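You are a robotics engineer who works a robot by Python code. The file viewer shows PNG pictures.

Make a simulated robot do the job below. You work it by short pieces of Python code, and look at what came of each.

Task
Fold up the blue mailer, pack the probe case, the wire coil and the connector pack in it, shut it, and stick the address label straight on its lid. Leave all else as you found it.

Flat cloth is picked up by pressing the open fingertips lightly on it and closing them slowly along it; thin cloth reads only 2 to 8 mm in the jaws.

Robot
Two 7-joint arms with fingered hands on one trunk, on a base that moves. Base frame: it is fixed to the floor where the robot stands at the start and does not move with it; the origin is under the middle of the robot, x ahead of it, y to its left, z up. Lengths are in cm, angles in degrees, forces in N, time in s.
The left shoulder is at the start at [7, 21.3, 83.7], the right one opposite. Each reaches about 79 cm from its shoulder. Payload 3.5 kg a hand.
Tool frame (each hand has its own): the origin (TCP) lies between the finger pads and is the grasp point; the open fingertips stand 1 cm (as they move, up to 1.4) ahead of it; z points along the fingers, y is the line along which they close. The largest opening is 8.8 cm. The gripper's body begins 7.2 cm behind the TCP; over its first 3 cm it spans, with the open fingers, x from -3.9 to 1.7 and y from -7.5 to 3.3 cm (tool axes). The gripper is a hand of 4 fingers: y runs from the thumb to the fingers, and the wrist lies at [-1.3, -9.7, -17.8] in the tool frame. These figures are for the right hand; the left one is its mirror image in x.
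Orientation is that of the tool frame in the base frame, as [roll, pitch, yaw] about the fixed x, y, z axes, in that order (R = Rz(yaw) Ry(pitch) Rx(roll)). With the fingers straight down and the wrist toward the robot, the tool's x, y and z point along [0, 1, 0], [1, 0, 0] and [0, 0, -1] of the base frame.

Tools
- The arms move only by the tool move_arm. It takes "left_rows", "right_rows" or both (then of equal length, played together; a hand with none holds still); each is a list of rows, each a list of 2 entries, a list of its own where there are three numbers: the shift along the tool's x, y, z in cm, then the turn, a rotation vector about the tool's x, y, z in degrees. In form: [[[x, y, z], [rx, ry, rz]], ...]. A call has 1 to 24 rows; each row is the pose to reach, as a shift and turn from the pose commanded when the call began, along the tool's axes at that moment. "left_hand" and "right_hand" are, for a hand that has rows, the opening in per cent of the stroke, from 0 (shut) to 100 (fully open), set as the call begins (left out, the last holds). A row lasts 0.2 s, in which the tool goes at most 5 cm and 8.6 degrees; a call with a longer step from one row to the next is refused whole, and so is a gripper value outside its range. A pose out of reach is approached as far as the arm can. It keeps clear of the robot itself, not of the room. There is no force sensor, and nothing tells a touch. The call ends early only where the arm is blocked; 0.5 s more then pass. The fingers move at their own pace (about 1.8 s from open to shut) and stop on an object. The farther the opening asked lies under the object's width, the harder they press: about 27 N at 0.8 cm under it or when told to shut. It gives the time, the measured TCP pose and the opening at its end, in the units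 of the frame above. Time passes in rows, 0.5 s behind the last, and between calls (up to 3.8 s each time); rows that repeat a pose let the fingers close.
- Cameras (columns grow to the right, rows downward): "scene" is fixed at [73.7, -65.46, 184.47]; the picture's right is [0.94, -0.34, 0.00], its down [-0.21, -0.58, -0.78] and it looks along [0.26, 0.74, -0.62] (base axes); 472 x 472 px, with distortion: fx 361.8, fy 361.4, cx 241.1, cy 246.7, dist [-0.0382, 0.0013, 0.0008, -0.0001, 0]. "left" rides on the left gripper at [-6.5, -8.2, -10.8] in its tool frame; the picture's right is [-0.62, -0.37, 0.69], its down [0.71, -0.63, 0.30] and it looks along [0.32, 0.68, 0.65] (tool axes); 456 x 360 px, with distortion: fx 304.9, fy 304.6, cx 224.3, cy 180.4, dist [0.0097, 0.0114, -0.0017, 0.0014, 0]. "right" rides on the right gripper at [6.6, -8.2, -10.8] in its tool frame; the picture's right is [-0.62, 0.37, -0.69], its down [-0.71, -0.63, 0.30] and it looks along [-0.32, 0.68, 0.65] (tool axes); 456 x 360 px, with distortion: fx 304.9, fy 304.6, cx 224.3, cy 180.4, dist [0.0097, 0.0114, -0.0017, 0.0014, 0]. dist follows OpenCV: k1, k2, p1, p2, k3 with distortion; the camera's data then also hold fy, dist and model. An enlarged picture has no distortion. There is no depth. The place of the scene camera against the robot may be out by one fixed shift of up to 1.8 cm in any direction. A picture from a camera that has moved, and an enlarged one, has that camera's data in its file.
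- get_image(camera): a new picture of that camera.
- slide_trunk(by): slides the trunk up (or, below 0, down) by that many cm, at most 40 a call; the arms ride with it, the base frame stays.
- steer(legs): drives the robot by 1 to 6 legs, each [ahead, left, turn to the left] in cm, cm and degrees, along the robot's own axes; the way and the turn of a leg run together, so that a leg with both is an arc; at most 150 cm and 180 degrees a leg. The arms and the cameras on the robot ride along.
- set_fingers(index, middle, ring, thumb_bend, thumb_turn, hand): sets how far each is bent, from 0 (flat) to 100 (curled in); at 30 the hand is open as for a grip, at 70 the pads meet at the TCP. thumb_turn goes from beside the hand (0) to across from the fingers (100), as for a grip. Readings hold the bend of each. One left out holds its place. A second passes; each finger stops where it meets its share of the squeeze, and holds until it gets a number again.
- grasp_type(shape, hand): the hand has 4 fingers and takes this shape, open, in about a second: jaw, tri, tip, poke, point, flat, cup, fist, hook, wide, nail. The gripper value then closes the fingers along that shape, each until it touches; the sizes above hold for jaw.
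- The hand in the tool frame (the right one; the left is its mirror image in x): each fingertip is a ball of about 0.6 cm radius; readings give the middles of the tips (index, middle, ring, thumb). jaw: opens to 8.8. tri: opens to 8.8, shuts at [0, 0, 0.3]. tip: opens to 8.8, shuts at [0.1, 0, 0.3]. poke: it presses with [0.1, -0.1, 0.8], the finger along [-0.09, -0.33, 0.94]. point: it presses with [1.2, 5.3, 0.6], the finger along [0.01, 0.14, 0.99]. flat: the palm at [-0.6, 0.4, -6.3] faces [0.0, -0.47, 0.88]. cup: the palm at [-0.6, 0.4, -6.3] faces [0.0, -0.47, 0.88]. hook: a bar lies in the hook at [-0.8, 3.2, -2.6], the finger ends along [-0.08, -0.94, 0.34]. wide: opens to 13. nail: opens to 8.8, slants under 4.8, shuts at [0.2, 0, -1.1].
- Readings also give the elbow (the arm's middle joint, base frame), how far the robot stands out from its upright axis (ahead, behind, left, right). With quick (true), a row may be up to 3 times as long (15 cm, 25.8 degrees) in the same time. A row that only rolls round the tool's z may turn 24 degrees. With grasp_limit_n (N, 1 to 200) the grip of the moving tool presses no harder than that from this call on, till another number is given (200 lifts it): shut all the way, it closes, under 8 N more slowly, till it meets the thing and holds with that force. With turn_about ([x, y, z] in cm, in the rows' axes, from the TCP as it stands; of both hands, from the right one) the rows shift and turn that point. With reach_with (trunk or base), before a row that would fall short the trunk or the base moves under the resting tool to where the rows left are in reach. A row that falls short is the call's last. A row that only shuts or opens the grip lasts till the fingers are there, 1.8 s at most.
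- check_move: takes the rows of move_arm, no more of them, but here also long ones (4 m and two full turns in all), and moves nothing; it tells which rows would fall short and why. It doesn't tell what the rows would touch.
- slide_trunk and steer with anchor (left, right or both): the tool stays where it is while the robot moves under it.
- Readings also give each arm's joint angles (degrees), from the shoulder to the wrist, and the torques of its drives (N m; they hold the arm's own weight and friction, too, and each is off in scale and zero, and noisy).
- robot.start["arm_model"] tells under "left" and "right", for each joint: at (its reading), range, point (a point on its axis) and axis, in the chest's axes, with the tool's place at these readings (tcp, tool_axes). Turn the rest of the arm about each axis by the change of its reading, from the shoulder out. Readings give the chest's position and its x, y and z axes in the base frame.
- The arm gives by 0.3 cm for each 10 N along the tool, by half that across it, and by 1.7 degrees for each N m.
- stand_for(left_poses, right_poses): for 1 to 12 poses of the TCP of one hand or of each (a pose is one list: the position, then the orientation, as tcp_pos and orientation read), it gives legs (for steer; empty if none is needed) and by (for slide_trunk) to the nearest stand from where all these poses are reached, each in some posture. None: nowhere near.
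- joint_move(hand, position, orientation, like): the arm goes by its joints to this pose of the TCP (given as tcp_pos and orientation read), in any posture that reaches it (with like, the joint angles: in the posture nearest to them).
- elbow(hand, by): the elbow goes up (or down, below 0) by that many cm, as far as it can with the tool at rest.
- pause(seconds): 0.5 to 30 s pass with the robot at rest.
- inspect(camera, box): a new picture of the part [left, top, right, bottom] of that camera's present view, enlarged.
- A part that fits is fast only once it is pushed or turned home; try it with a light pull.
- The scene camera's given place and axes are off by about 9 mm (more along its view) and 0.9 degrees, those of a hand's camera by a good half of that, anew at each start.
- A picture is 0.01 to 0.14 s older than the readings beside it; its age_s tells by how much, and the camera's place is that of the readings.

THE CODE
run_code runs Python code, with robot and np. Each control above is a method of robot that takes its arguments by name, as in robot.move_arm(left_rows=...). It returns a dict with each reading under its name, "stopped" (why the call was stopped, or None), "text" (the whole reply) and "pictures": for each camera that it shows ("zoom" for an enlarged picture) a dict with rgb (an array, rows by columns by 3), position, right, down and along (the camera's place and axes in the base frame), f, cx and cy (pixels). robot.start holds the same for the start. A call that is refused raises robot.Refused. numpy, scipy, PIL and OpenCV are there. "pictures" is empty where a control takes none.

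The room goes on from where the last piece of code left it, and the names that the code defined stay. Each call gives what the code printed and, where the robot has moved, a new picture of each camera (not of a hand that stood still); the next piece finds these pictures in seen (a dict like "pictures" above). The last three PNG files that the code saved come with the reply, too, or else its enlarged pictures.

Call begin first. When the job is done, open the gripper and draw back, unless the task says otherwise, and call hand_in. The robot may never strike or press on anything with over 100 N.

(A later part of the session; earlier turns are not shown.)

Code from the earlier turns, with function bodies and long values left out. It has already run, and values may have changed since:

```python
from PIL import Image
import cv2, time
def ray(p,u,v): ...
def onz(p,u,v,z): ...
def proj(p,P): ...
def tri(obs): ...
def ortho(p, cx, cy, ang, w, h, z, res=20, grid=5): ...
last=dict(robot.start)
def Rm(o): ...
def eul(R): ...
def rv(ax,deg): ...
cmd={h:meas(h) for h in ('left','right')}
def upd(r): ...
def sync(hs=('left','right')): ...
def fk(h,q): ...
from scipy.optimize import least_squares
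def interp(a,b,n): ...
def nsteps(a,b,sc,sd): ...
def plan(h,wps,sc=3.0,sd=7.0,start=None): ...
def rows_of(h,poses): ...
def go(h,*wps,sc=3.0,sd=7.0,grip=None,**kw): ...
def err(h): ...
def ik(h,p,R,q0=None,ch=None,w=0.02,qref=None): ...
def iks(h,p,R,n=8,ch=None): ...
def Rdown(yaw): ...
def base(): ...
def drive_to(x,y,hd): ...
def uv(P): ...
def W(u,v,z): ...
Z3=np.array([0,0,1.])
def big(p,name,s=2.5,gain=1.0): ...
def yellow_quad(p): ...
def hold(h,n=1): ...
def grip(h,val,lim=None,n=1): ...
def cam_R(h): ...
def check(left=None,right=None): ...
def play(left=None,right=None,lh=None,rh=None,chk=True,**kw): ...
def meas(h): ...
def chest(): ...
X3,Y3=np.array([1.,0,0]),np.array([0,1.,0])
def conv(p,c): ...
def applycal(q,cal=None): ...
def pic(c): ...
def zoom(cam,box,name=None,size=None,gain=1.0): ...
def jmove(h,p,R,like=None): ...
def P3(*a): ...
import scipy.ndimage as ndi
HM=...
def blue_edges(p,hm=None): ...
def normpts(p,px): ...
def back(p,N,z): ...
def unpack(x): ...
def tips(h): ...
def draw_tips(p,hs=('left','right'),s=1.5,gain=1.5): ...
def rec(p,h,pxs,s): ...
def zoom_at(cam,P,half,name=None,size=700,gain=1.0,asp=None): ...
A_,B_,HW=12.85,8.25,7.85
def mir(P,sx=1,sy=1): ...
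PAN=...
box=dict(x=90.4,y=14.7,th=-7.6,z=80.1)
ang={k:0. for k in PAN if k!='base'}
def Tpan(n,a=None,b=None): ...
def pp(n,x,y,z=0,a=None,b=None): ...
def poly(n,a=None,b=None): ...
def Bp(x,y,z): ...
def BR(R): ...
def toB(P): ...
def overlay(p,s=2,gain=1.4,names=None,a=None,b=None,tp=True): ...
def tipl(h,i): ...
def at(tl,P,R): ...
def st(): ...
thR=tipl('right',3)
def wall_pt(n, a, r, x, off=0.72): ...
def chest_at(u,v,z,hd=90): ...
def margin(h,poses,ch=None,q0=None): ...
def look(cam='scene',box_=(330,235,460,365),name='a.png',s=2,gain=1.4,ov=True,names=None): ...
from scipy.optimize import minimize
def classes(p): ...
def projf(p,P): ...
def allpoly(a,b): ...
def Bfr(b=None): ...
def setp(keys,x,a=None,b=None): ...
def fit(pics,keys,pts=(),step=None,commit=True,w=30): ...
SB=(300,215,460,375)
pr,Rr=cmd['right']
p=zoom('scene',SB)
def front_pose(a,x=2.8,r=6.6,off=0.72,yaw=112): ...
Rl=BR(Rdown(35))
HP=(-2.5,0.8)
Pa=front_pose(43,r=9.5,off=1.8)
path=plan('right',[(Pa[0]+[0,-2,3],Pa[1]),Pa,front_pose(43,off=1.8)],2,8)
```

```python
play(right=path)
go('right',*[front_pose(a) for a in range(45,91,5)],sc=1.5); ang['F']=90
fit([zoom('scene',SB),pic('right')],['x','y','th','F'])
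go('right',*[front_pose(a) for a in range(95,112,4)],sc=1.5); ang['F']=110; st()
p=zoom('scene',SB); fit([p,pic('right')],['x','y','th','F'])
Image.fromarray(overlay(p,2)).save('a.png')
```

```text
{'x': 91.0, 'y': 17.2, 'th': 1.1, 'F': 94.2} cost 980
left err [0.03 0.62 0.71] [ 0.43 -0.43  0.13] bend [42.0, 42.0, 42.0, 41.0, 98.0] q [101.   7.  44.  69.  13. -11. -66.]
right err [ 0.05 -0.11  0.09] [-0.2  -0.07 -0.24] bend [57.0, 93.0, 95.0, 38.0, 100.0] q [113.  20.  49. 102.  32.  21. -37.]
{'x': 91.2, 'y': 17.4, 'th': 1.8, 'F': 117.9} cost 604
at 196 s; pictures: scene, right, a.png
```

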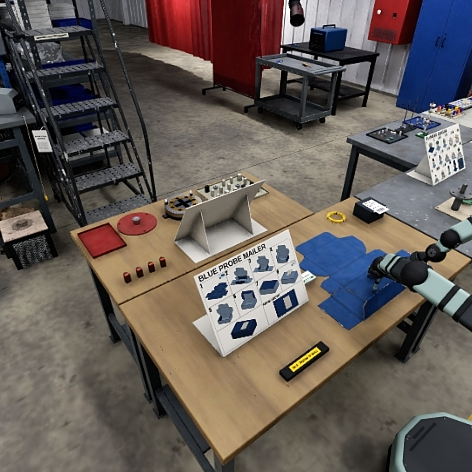

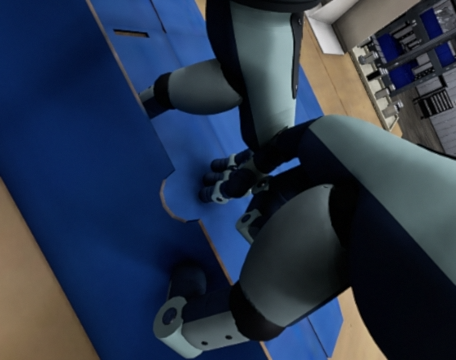

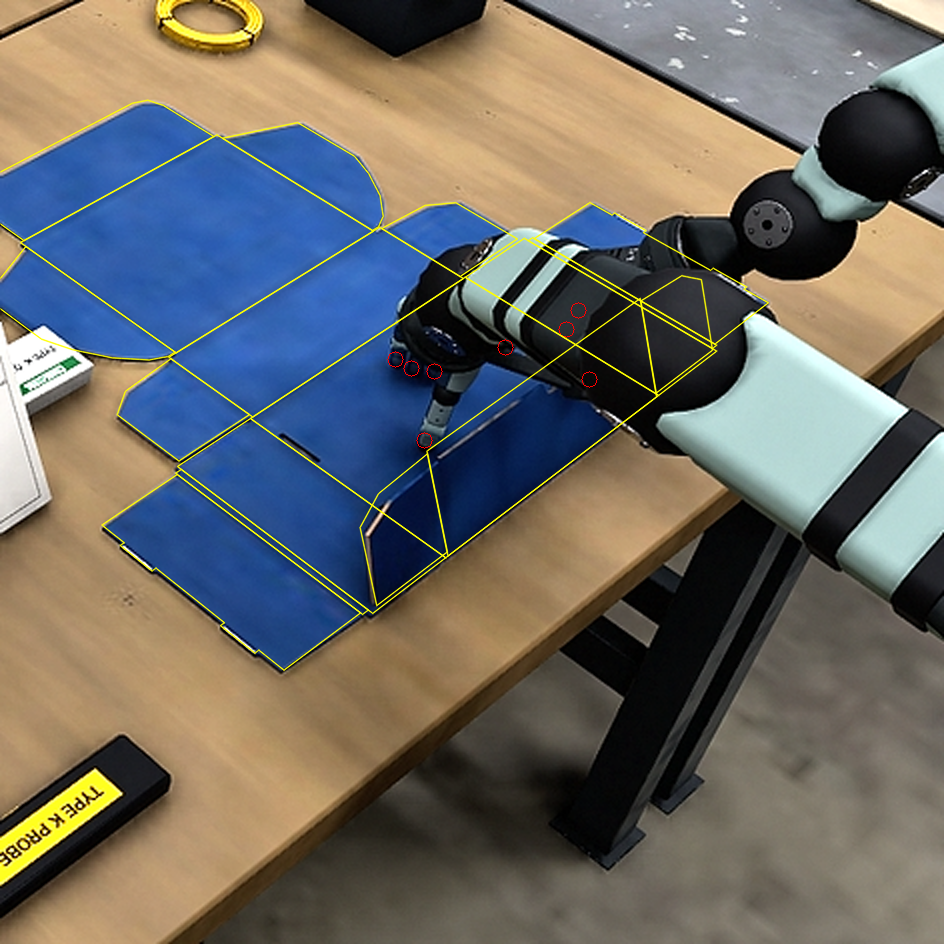

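```python
go('right',front_pose(100),front_pose(88),front_pose(76),sc=1.2)
pr,Rr=cmd['right']; go('right',(pr+[0,0,5],None),(pr+[12,2,14],BR(Rdown(120))),sc=2.5); upd(robot.pause(seconds=2))
ang['F']=92
p=zoom('scene',(335,275,415,355)); pr_=pic('right')
Image.fromarray(overlay(p,1.6)).save('a.png'); Image.fromarray(overlay(pr_,2)).save('b.png')
```

```text
at 203 s; pictures: scene, right, a.png, b.png
```

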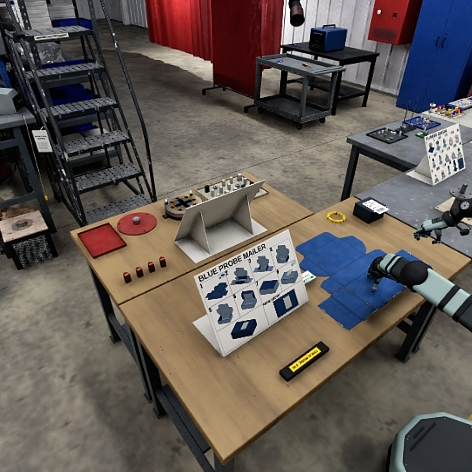

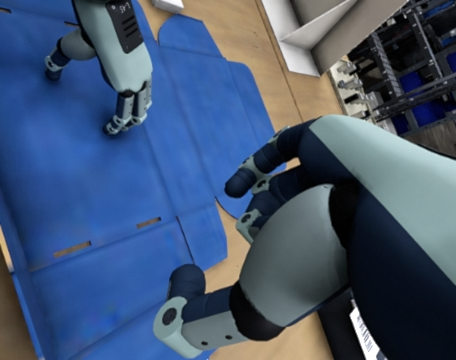

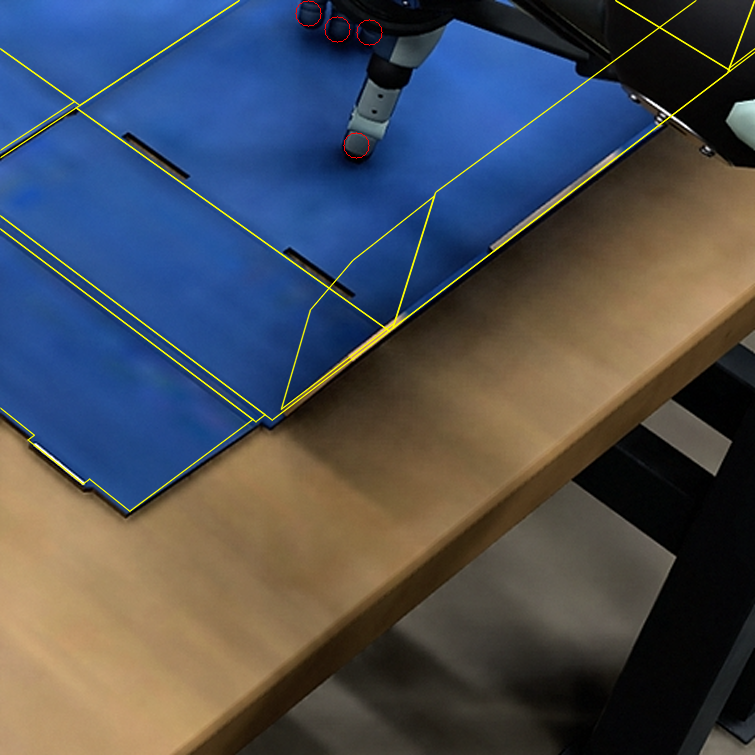

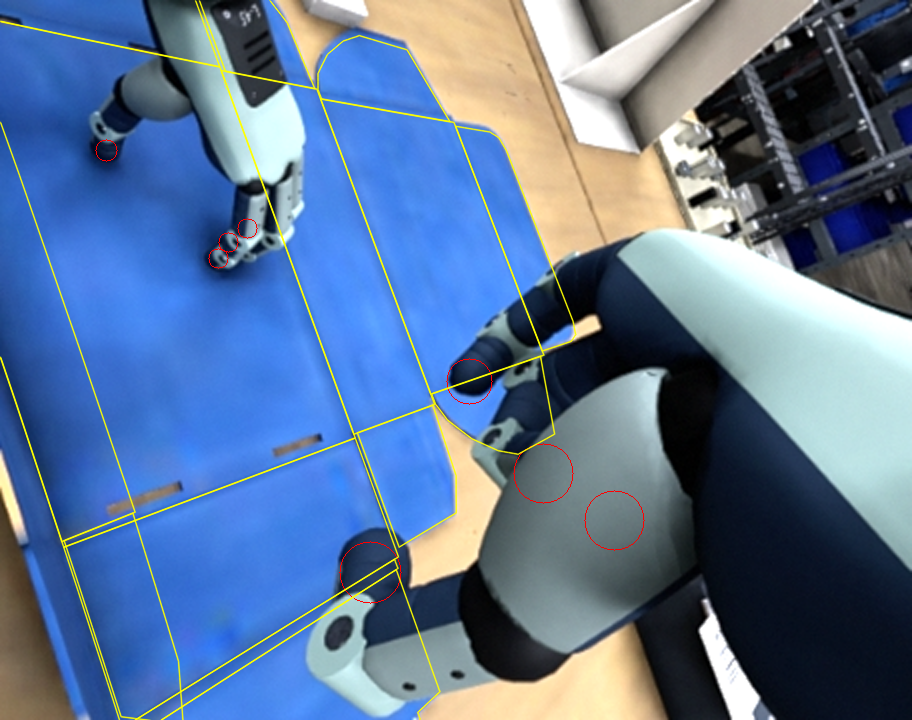

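```python
def solve(obs,keys,commit=True):
    # obs: (pic, panel, (x,y), (u,v)) points, or (pic,panel,((x0,y0),(x1,y1)),(u,v)) pixel on a line
    x=np.array([(ang[k] if k in ang else box.get(k,0)) for k in keys],float)
    def f(x):
        a,b=setp(keys,x); r=[]
        for p,n,xy,px in obs:
            if np.ndim(xy)==1: r+=list(proj(p,pp(n,xy[0],xy[1],0,a,b))[0]-px)
            else:
                o,d=ray(p,*px); A0,A1=[pp(n,*q,0,a,b) for q in xy]; nn=np.cross(A0-o,A1-o); r.append(nn@d/np.linalg.norm(nn)*p['f'])
        return r
    s=least_squares(f,x); print({k:round(float(v),1) for k,v in zip(keys,s.x)},'res',np.round(s.fun,1))
    if commit: a,b=setp(keys,s.x); ang.update(a); box.update(b)
def S_(u,v,s): return np.array([u,v])/s-.5
ang['F']=66
solve([(p,'F',((-12,-16.1),(12,-16.1)),S_(540,212,1.6)),(pr_,'F',((-12,-16.1),(12,-16.1)),S_(20,530,2))],['F'])
upd(robot.pause(seconds=20))
p2=zoom('scene',(335,275,415,355)); pr2=pic('right')
print(np.abs(cv2.GaussianBlur(p2['rgb'],(0,0),1).astype(int)-cv2.GaussianBlur(p['rgb'],(0,0),1)).max())
Image.fromarray(np.hstack([p['rgb'],p2['rgb']])).save('a.png')
```

```text
{'F': 69.3} res [-0.2  0.3]
90
at 223 s; pictures: scene, a.png
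```

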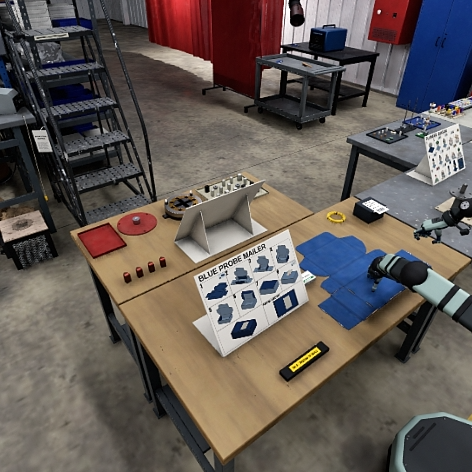

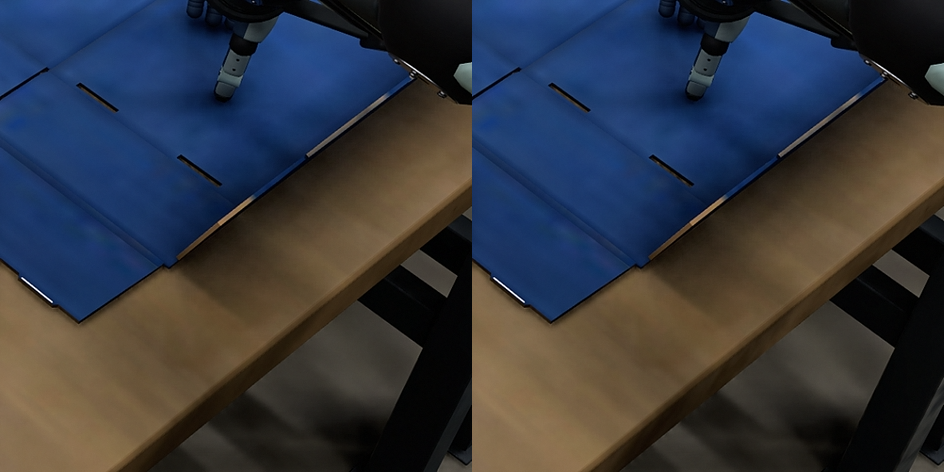

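```python
pl,Rl=cmd['left']
go('left',(pl+[0,0,.35],None),sc=.5)
go('left',(pl+[0,-7.5,.35],None),sc=1); st()
box['y']-=7.3
p=zoom('scene',(310,225,470,385)); fit([p,pic('right')],['x','y','th'])
Image.fromarray(overlay(p,1.6)).save('a.png'); print(toB(tips('left')))
```

```text
left err [0.1  0.37 0.33] [ 0.43 -0.43 -0.07] bend [42.0, 43.0, 42.0, 42.0, 100.0] q [107.  14.  46.  93.  15.   4. -63.]
right err [0.11 0.16 0.1 ] [-0.   -0.    0.25] bend [57.0, 93.0, 95.0, 38.0, 100.0] q [137.  43.  46. 107.  38.  -8. -56.]
{'x': 91.1, 'y': 16.4, 'th': 2.1} cost 431
[[ 0.76 -4.    0.95]
 [-0.16 -2.87  0.94]
 [-0.84 -1.7   1.29]
 [-5.76 -7.48  0.89]]
at 226 s; pictures: scene, left, a.png
```

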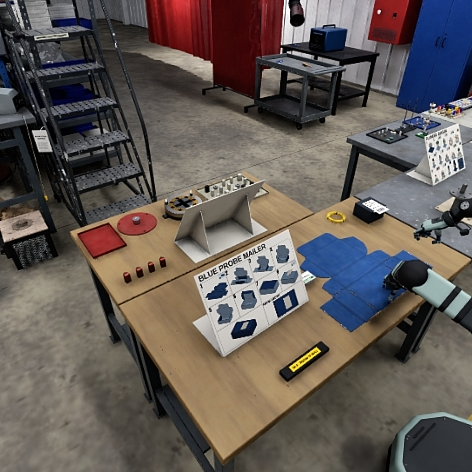

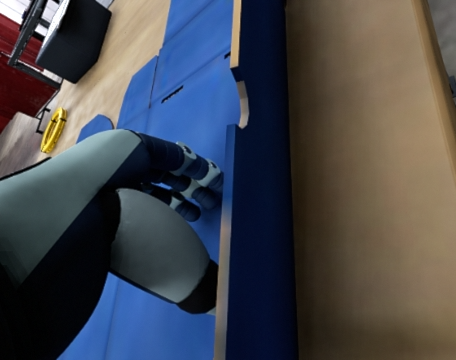

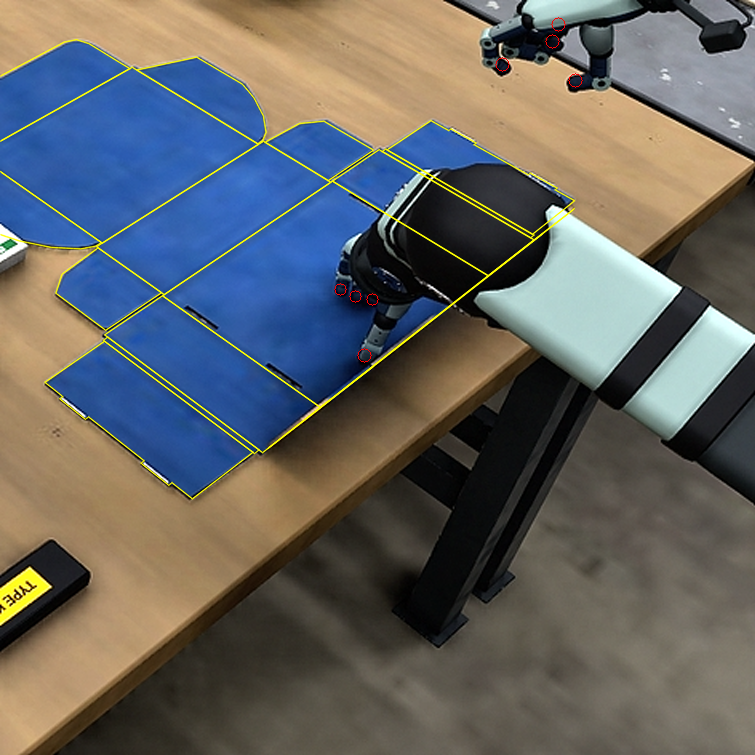

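```python
go('left',(Bp(-3,-1,3),None),(Bp(-5,2,10),None),sc=2)
upd(robot.steer(legs=[[5,0,0]])); sync(); print(chest()[0])
Rl=BR(Rdown(22)); HP=(-7,5.2)
def press(h,P,R,f=0.55,z0=2.5):
    # go down on a surface at P (TCP xy; z=surface) till the tool gives by f
    go(h,(P+[0,0,z0],R),sc=2.5); z=1.05-f
    go(h,(P+[0,0,z],R),sc=.6); e=err(h)[0][2]
    if abs(e-f)>0.2: z+=e-f; go(h,(P+[0,0,max(z,-.2)],R),sc=.6)
    print('press',h,'z',round(z,2),'err',err(h)[0],toB(tips(h))[:,2])
go('left',(Bp(*HP,8),Rl),sc=2.5); press('left',Bp(*HP,0),Rl,0.6); print(toB(tips('left')))
def front_pose(a,x=2.8,r=6.6,off=0.72,yaw=108):
    pitch=np.interp(a,[30,90,120,160],[22,5,-5,-15]); return at(thR,wall_pt('F',a,r,x,off),BR(rv(X3,pitch)@Rdown(yaw)))
Pa=front_pose(62,r=6.6,off=2)
path=plan('right',[(Pa[0]+[0,0,6],Pa[1]),Pa],2.5,8)
print(check(right=path+[front_pose(a) for a in range(70,156,8)])[:300])
```

```text
[ 87.2  -36.24 113.15]
press left z 0.45 err [0.04 0.23 0.67] [0.87 0.89 1.23 0.82]
[[ -3.28   6.37   0.87]
 [ -4.05   7.63   0.89]
 [ -4.37   8.94   1.23]
 [-10.58   3.89   0.82]]
every row is in reach
right fingertips at the last pose, as now bent (base frame): [[164.9, 20.5, 82.8], [167.3, 19.2, 86.2], [168.4, 19.9, 86.9], [168.3, 16.1, 84.0]]
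at 234 s; pictures: scene, right, left
```

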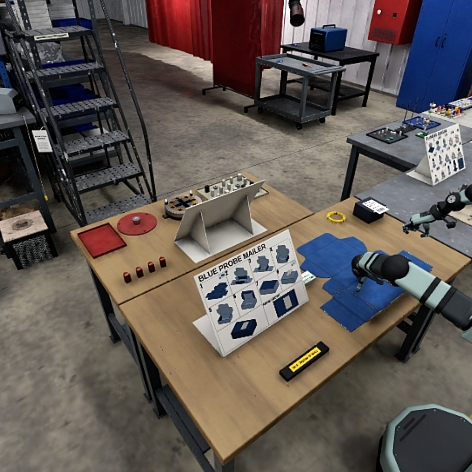

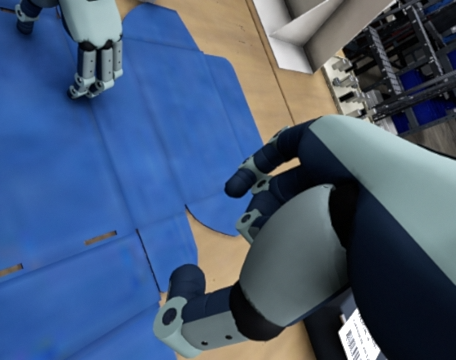

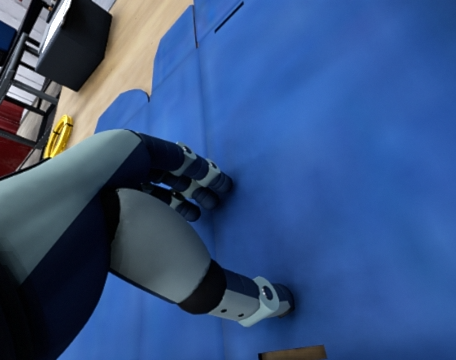

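```python
play(right=path)
go('right',*[front_pose(a) for a in range(66,115,6)],sc=1.5); ang['F']=114
fit([zoom('scene',SB)],['x','y','th'])
go('right',*[front_pose(a) for a in range(120,151,5)],sc=1.5); ang['F']=150; st()
p=zoom('scene',(335,265,415,345)); fit([zoom('scene',SB)],['x','y','th']); pa=pic('right')
Image.fromarray(np.hstack([overlay(p,1.53)[:720],overlay(pa,2)])).save('a.png')
go('right',*[front_pose(a) for a in range(140,69,-10)],sc=1.5)
pr,Rr=cmd['right']; go('right',(pr+[0,0,5],None),(pr+[12,2,14],BR(Rdown(120))),sc=2.5); upd(robot.pause(seconds=1))
ang['F']=90
p=zoom('scene',(335,265,415,345)); pr_=pic('right')
Image.fromarray(np.hstack([overlay(p,1.53)[:720],overlay(pr_,2)])).save('b.png')
```

```text
{'x': 91.4, 'y': 16.5, 'th': 2.9} cost 180
left err [0.08 0.29 0.69] [ 0.74 -0.44 -0.1 ] bend [42.0, 42.0, 42.0, 42.0, 99.0] q [104.  14.  39.  73.   6. -20. -76.]
right err [-0.08 -0.36  0.87] [-0.13 -0.19  0.17] bend [57.0, 93.0, 95.0, 38.0, 100.0] q [112.  16.  47.  93.  35.   1. -32.]
{'x': 91.3, 'y': 16.7, 'th': 4.0} cost 151
at 249 s; pictures: scene, right, a.png, b.png
```

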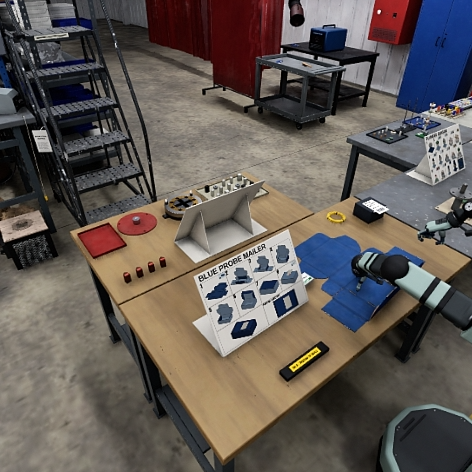

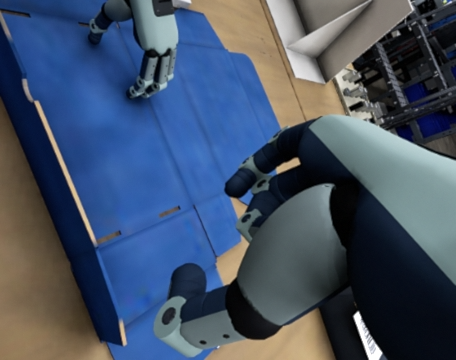

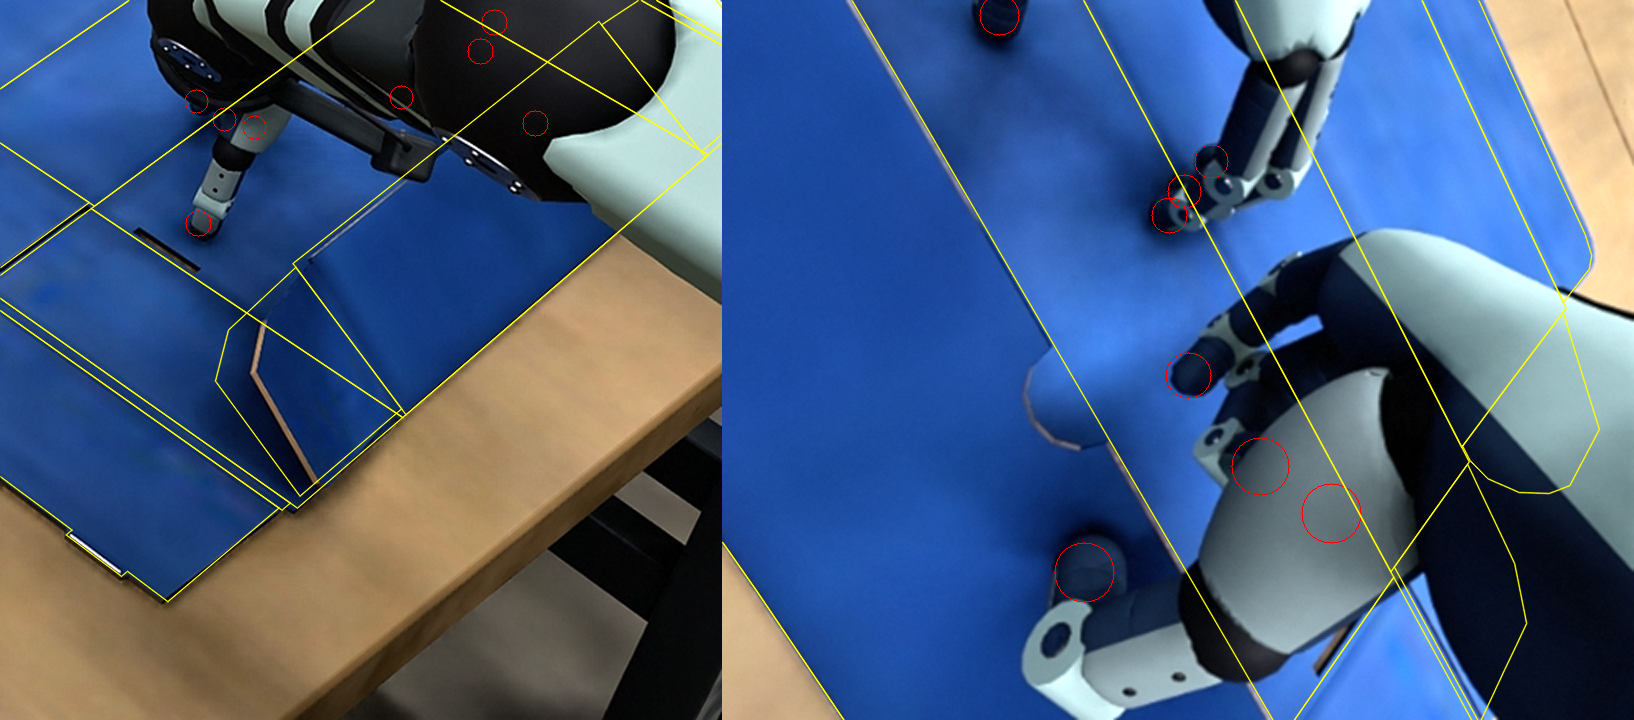

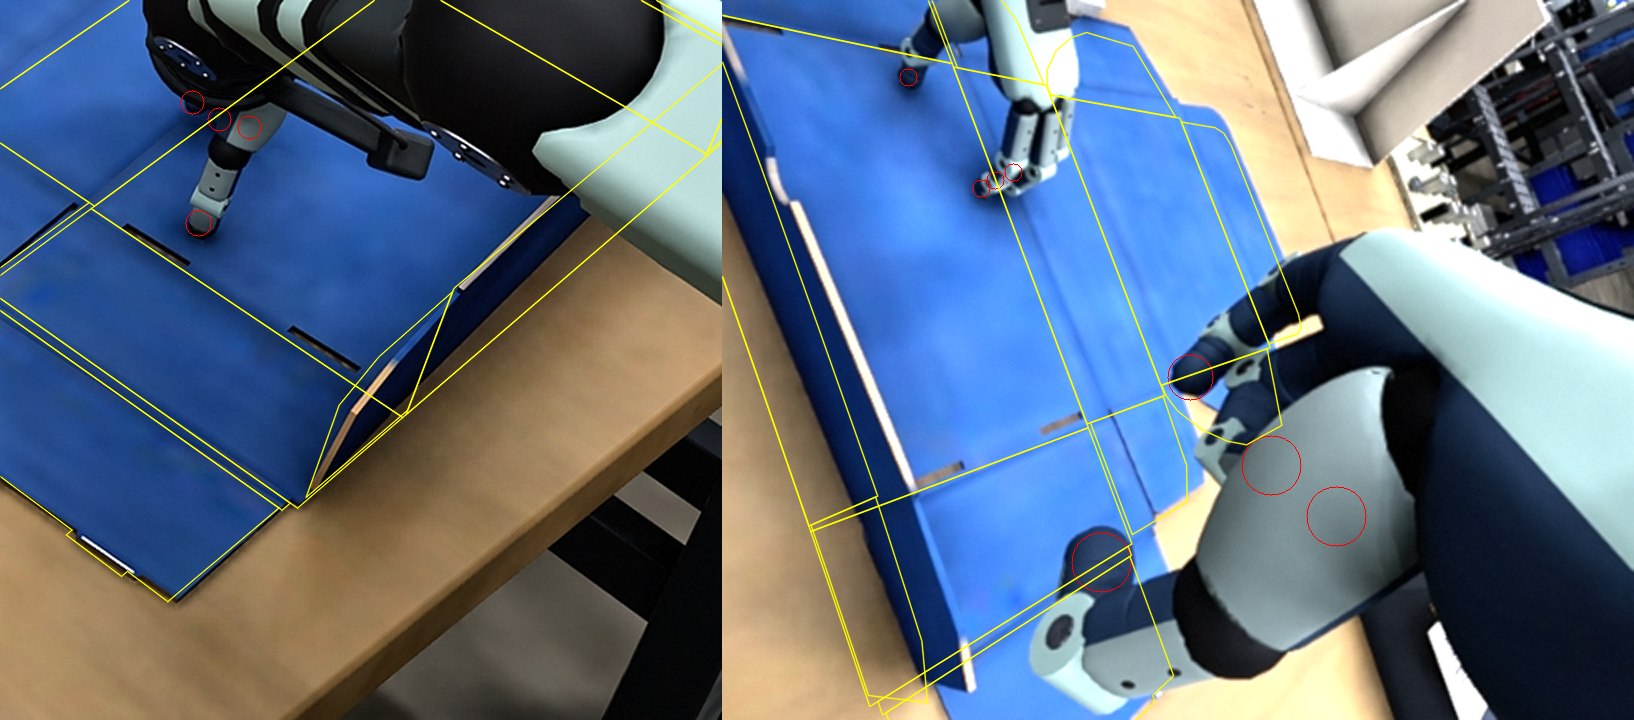

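```python
ps=zoom('scene',SB); fit([ps,pr_],['x','y','th'])
solve([(p,'F',((-12,-16.1),(12,-16.1)),S_(510,240,1.53)),(pr_,'F',((-12,-16.1),(12,-16.1)),S_(852-722,342,2)),(p,'eFL',(-20.2,-14.3),S_(352,412,1.53)),(pr_,'eFR',(20.2,-14.3),S_(971-722,688,2))],['F','eFL','eFR'])
Image.fromarray(np.hstack([overlay(ps,1.53)[:720],overlay(pr_,2)])).save('b.png')
```

```text
{'x': 91.4, 'y': 18.1, 'th': 7.3} cost 1081
{'F': 84.0, 'eFL': -0.4, 'eFR': -1.8} res [ 0.3 -0.4  3.7 -5.2  0.8  1.2]
at 249 s; pictures: b.png
```

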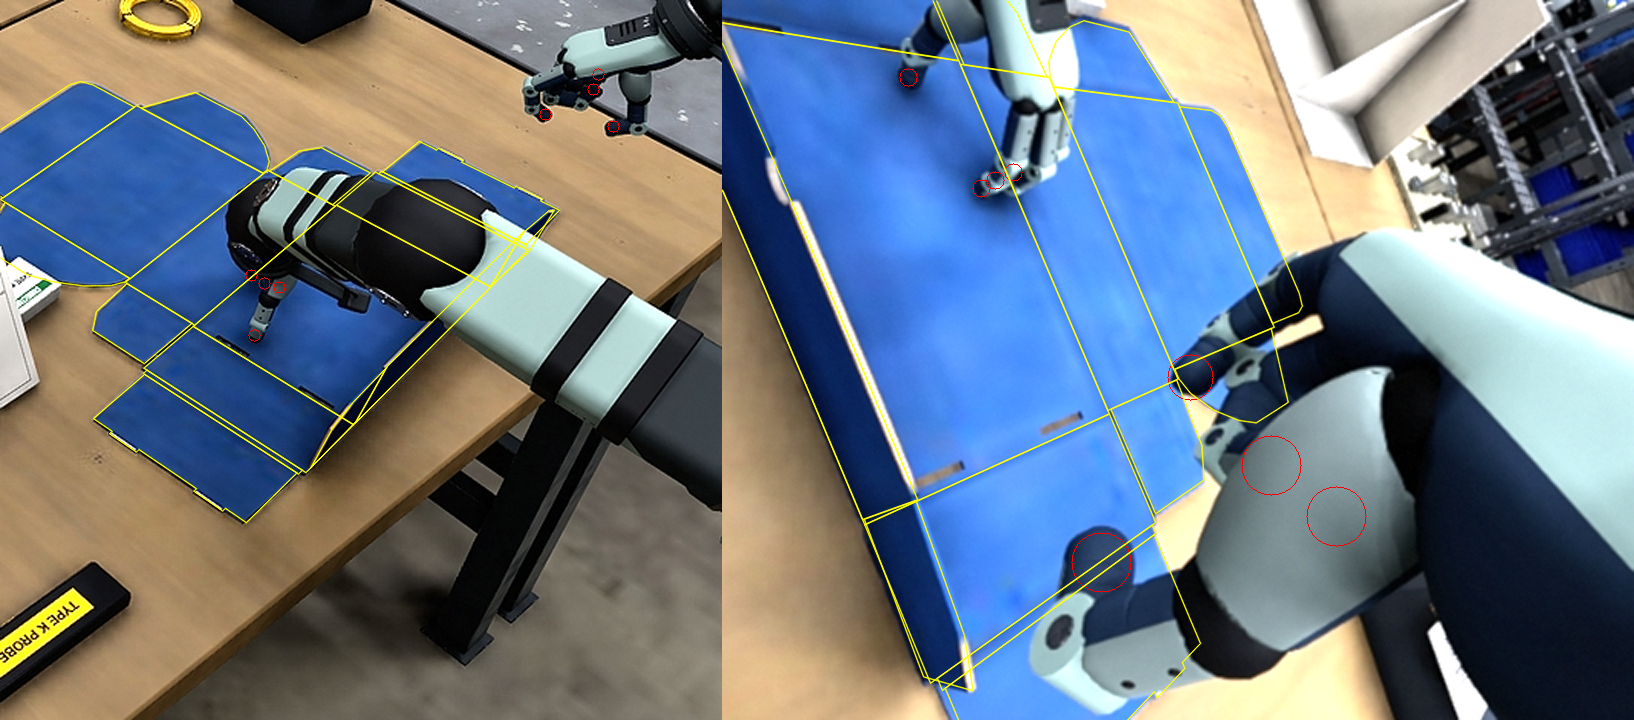

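```python
LOG=[]
def upd(r):
    for k,v in r.items():
        if k!='pictures': last[k]=v
    if r.get('stopped'): print('STOPPED:',r['stopped'])
    LOG.append({k:v for k,v in last.items() if k not in('text','pictures','arm_model')})
    return r
def jac(h):
    q=last[h+'_joint angles']; p,R,pts,axs=fk(h,q); c,C=chest(); return pts@C.T+c, axs@C.T
def force(h,tau0,P,js=(3,4,5,6),w=(.15,1,1,1)):
    pts,axs=jac(h); d=np.array(last[h+'_joint torques'])-tau0
    J=np.array([np.cross(axs[i],(P-pts[i])/100) for i in js])*np.array(w)[:,None]
    return -np.linalg.solve(J.T@J+1e-4*np.eye(3),J.T@(d[list(js)]*np.array(w))), d
go('left',(cmd['left'][0]+[0,0,2.5],None),sc=1.5)
Rl=BR(Rdown(25)); press('left',Bp(-2.5,4.6,0),Rl,0.6)
base_t={}
Pa=front_pose(80); go('right',(Pa[0]+[0,0,7],Pa[1]))
for a in (90,105,120):
    Pa=front_pose(a); go('right',(Pa[0]+[0,0,3.6],Pa[1]),sc=1); base_t[a]=np.array(last['right_joint torques'])
Pa=front_pose(76); go('right',(Pa[0]+[0,0,4],Pa[1]),Pa,sc=2)
for a in (90,105,120):
    go('right',front_pose(a-7),front_pose(a),sc=1); F,d=force('right',base_t[a],tips('right')[3]); print(a,'F',F,'dtau',d,'err',*err('right'))
go('right',*[front_pose(a) for a in range(110,69,-10)],sc=1.5)
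pr,Rr=cmd['right']; go('right',(pr+[0,0,6],None))
ps=zoom('scene',SB); fit([ps,pic('right')],['x','y','th'])
```

```text
press left z 0.45 err [0.21 0.27 0.67] [0.79 0.84 1.22 0.8 ]
90 F [-0.05  1.22 -1.15] dtau [ 1.19 -0.09 -0.26  0.47 -0.07 -0.12 -0.02] err [ 0.17 -0.02  0.13] [0.24 0.05 0.16]
105 F [ 0.38 -0.53 -2.24] dtau [ 0.98  0.58 -0.1  -0.03 -0.28  0.21 -0.06] err [ 0.09 -0.19 -0.03] [ 0.14  0.18 -0.11]
120 F [-0.44 -2.05 -1.23] dtau [ 1.4   1.11 -0.06 -1.1  -0.04  0.41 -0.03] err [ 0.01 -0.06  0.06] [ 0.07 -0.02  0.05]
{'x': 91.3, 'y': 18.1, 'th': 7.2} cost 814
at 264 s; pictures: scene, right, left, 342_zoom.png
```

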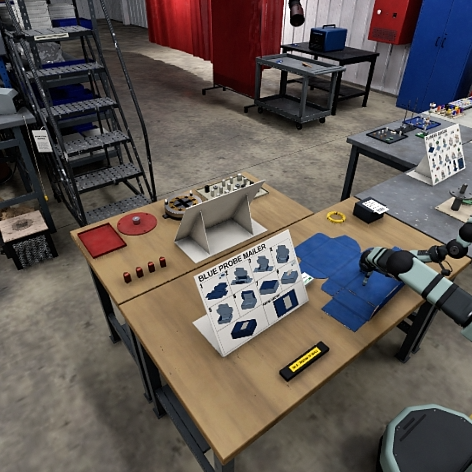

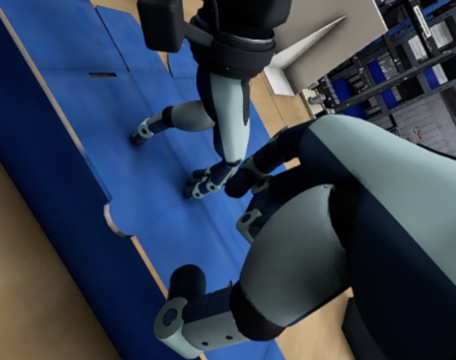

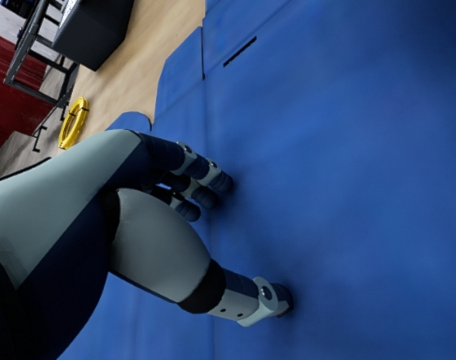

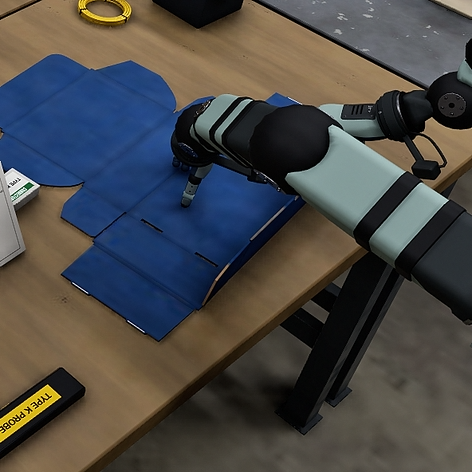

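```python
go('left',(cmd['left'][0]+[0,0,10],None),(P3(70,10,96),Rdown(50)),sc=3)
upd(robot.grasp_type(shape='jaw',hand='right')); ang['F']=84
Rr=BR(Rdown(90)); G=pp('F',4,-(B_+5.8))
go('right',(G+[0,0,6],Rr),grip=45); go('right',(G,Rr),sc=1.5)
grip('right',0,10,n=8)
gl=toB(G); nb=dict(box,x=95,y=12,th=0); Rn,tn=Bfr(nb)
go('right',(Rn@gl+tn,Rn@Rdown(90)),sc=1,sd=2)
grip('right',45,200,n=5); box.update(nb)
go('right',(cmd['right'][0]+[0,0,6],None),(P3(115,12,98),Rdown(125)))
SB=(305,225,470,390)
ps=zoom('scene',SB); fit([ps,pic('right'),pic('left')],['x','y','th']); Image.fromarray(overlay(ps,1.8)).save('a.png')
```

```text
right width 0.04 bend [71.0, 71.0, 71.0, 69.0, 100.0]
right width 3.76 bend [52.0, 52.0, 52.0, 53.0, 100.0]
{'x': 95.1, 'y': 11.7, 'th': -1.4} cost 1214
at 282 s; pictures: scene, right, left, a.png
```

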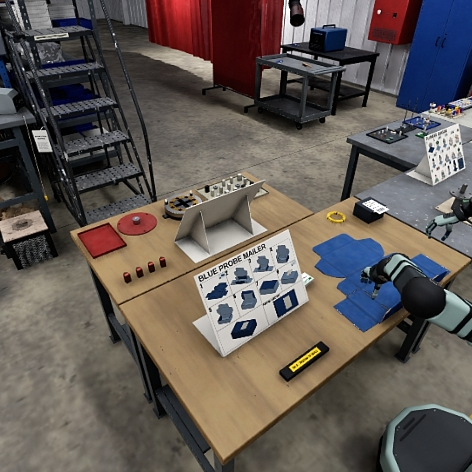

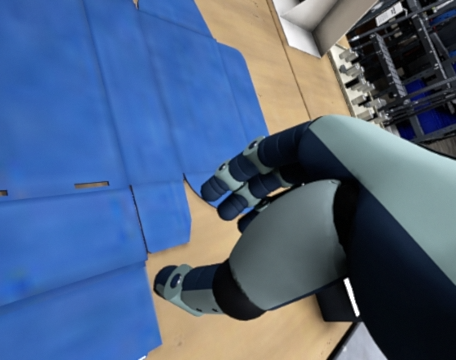

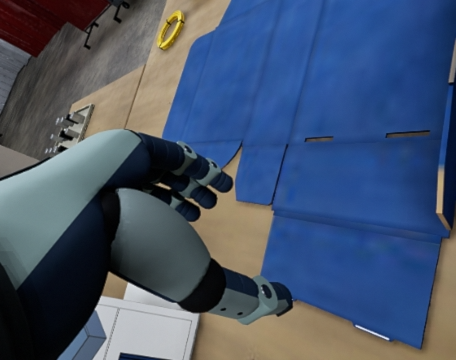

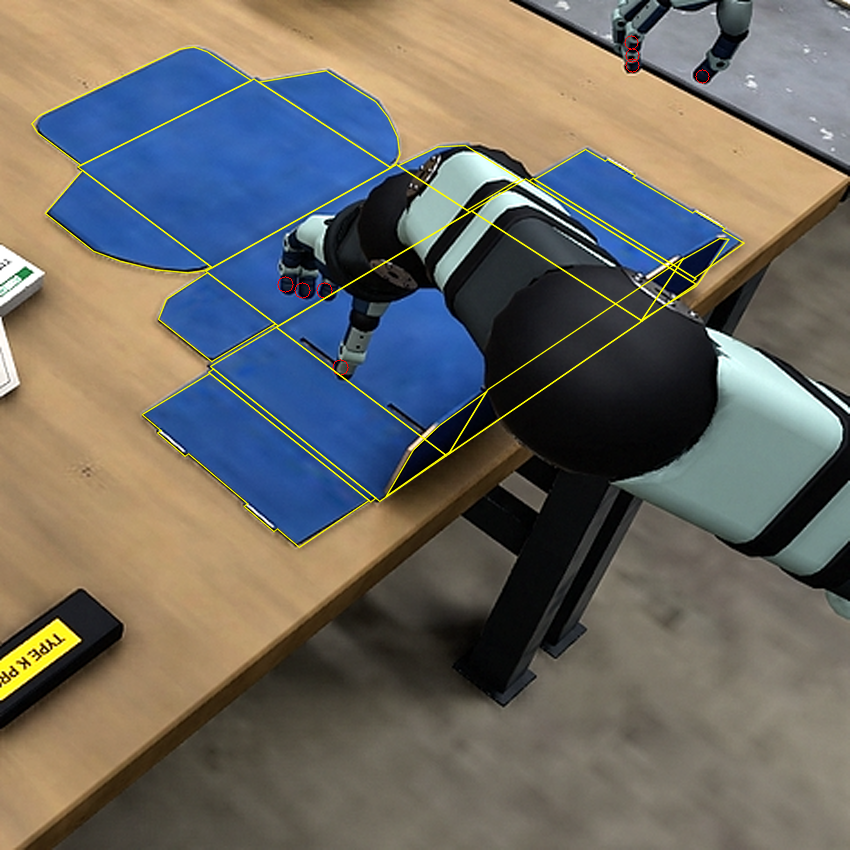

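```python
upd(robot.grasp_type(shape='nail',hand='right')); play(right=hold('right'),rh=50); upd(robot.pause(seconds=.5))
go('left',(P3(76,8,100),rv(Y3,-20)@Rdown(60)))
pl=pic('left'); o,d=ray(pl,345,110); P=o+d*30; xa=-d; ya=Y3-(Y3@xa)*xa; ya/=np.linalg.norm(ya); Rr=np.stack([xa,ya,np.cross(xa,ya)],1); print(P,d)
thR=tipl('right',3)
go('right',at(thR+[0,1.5,0],P,Rr)); upd(robot.pause(seconds=.5))
def toolview(h,cam,xplane=0,ylim=(-7,7),zlim=(-8,2),res=70,half=75):
    p_,R=meas(h); z=zoom_at(cam,p_+R@[xplane,np.mean(ylim),np.mean(zlim)],half)
    Y,Zz=np.meshgrid(np.arange(ylim[0],ylim[1],1/res),np.arange(zlim[0],zlim[1],1/res))
    px=projf(z,np.c_[np.full(Y.size,xplane),Y.ravel(),Zz.ravel()]@R.T+p_).astype(np.float32)
    im=cv2.remap(np.clip(z['rgb']*2.0,0,255).astype(np.uint8),px[:,0].reshape(Y.shape),px[:,1].reshape(Y.shape),cv2.INTER_CUBIC)
    for g in range(ylim[0],ylim[1]): X=int((g-ylim[0])*res); cv2.line(im,(X,0),(X,8),(255,255,0),1); cv2.putText(im,str(g),(X-6,22),0,.45,(255,255,0),1)
    for g in range(zlim[0],zlim[1]): X=int((g-zlim[0])*res); cv2.line(im,(0,X),(8,X),(255,255,0),1); cv2.putText(im,str(g),(10,X+4),0,.45,(255,255,0),1)
    for t in last[h+'_fingertips']: cv2.circle(im,(int((t[1]-ylim[0])*res),int((t[2]-zlim[0])*res)),int(.6*res),(255,0,0),1)
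    return im
Image.fromarray(toolview('right','left',half=95)).save('a.png')
```

```text
[92.09 12.   93.36] [ 0.62  0.51 -0.59]
at 289 s; pictures: scene, right, left, a.png
```

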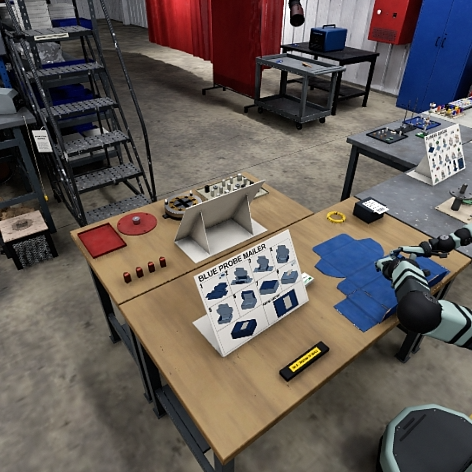

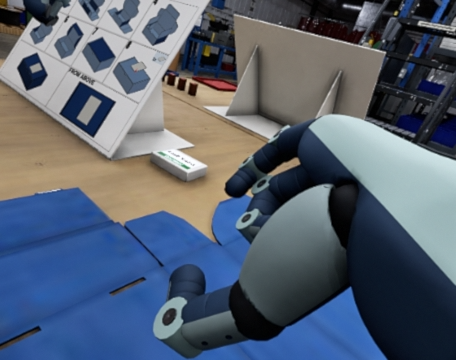

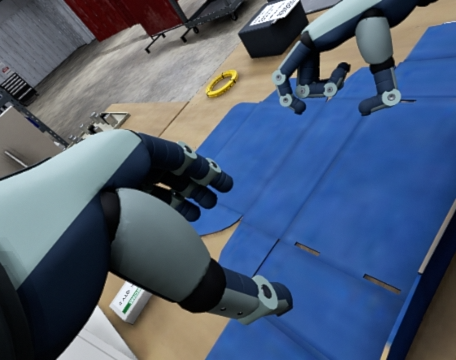

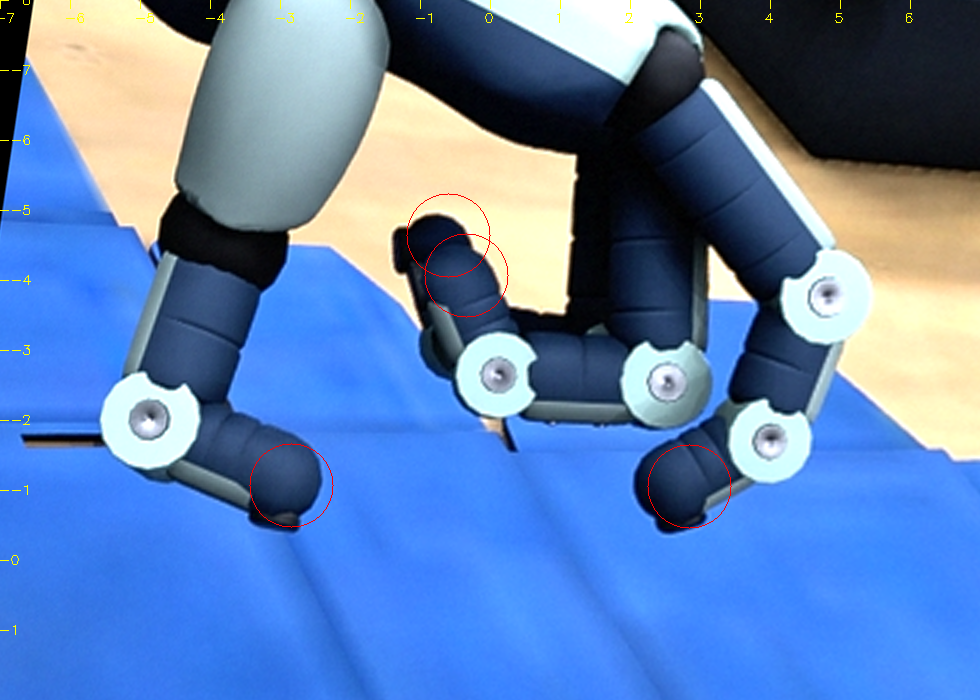

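```python
def Rh(yaw,pitch=0,roll=0):  # box-frame: yaw of tool y, pitch>0 swings the wrist back and down, roll about tool y heading
    return BR(rv(Z3,yaw-90)@rv(Y3,roll)@rv(X3,pitch)@Rdown(90))
def ptn(n,a,x,y,off=0.72):
    aa=dict(ang); aa[n]=a; return pp(n,x,y,-off,aa)
def earK(a,s=1,r=6.6,off=0.72,h='right',y=11.5,yaw=165):
    n='eKR' if s>0 else 'eKL'; return at(TH[h],ptn(n,a,s*(12.6+r),y,off),Rh(yaw if s>0 else 180-yaw,np.interp(a,[0,60,100,145],[8,8,0,-12])))
def side(a,s=1,r=6.6,off=0.72,h='right',y=0,yaw=170):
    n='SR' if s>0 else 'SL'; return at(TH[h],ptn(n,a,s*(A_+r),y,off),Rh(yaw if s>0 else 180-yaw,np.interp(a,[0,60,100,145],[8,8,0,-12])))
TH={'right':thR,'left':thR*[-1,1,1]}
PR=[earK(0,r=9),earK(90),earK(143),side(0,r=17),side(90),side(130)]; PL=[(Bp(0,1,1),Rh(40))]
for u,v,z,hd in [(95,-34,112,90),(100,-34,112,90),(105,-34,112,90),(100,-31,112,90),(102,-34,112,100),(102,-34,106,100),(102,-34,118,100)]:
    ch=chest_at(u,v,z,hd); q0=[110,25,45,90,10,0,-70]
    print(u,v,z,hd,[round(o[0]) for o in margin('right',PR,ch,q0)],[round(o[0]) for o in margin('left',PL,ch)])
print(chest()[0],uv(base()[:2]),last['stands out'])
```

```text
95 -34 112 90 [50, 47, 33, 52, 36, 41] [37]
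100 -34 112 90 [47, 44, 27, 47, 37, 44] [34]
105 -34 112 90 [44, 39, 18, 44, 40, 37] [31]
100 -31 112 90 [49, 48, 31, 40, 30, 37] [27]
102 -34 112 100 [60, 57, 40, 38, 29, 36] [42]
102 -34 106 100 [54, 55, 41, 34, 27, 34] [39]
102 -34 118 100 [54, 51, 38, 47, 33, 40] [43]
[ 87.04 -36.41 113.21] [ 87.15 -40.48] [58.7, 26.4, 51.9, 50.2]
at 289 s; pictures: none, as the robot has not moved
```

```python
def stand(u,v,hd=90,z=None,**kw):
    # chest target in table coordinates
    if z is not None and abs(z-chest()[0][2])>1: upd(robot.slide_trunk(by=float(z-chest()[0][2]),**kw))
    c,C=chest(); b=base(); off=(c[:2]-uv(b[:2]))@C[:2,0]
    t=np.array([u,v])-off*np.array([np.cos(np.radians(hd)),np.sin(np.radians(hd))])
    w=W(t[0],t[1],0); a=np.radians(b[2]); d=w[:2]-b[:2]; tr=(hd+17.5-b[2]+180)%360-180; legs=[]
    if np.linalg.norm(d)>0.7: legs.append([float(d@[np.cos(a),np.sin(a)]),float(d@[-np.sin(a),np.cos(a)]),0])
    if abs(tr)>1: legs.append([0,0,float(tr)])
    if legs: upd(robot.steer(legs=legs,**kw))
    sync(); c,C=chest(); print('chest',c,'hd',round(np.degrees(np.arctan2(C[1,0],C[0,0])),1))
play(left=plan('left',[(P3(74,8,100),Rdown(50))]),right=plan('right',[(P3(112,14,98),Rdown(150))]))
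stand(98,-34,95,112)
P0=earK(0,r=9.2,off=-0.62)   # ball centre 0.62 above the mid-plane of the sheet
play(left=plan('left',[(Bp(0,1,10),Rh(40))]),right=plan('right',[(P0[0]+[0,0,9],P0[1]),(P0[0]+[0,0,1.5],P0[1])]))
press('left',Bp(0,1,0),Rh(40),0.6)
ps=zoom('scene',SB); pr_=pic('right'); fit([ps,pr_],['x','y','th']); st(); Image.fromarray(overlay(pr_,2)).save('a.png')
```

```text
chest [ 97.56 -33.95 112.2 ] hd 94.8
press left z 0.45 err [0.06 0.4  0.65] [0.85 0.84 1.22 0.67]
{'x': 95.2, 'y': 11.8, 'th': -1.5} cost 790
left err [0.06 0.4  0.65] [ 0.7  -0.08 -0.01] bend [42.0, 44.0, 42.0, 41.0, 98.0] q [112.  14.  43. 105.  13.  11. -61.]
right err [-0.16  0.09  0.28] [0.02 0.41 0.09] bend [57.0, 93.0, 95.0, 38.0, 100.0] q [106.  43.  38.  78.   2. -35. -99.]
at 300 s; pictures: scene, right, left, a.png
```

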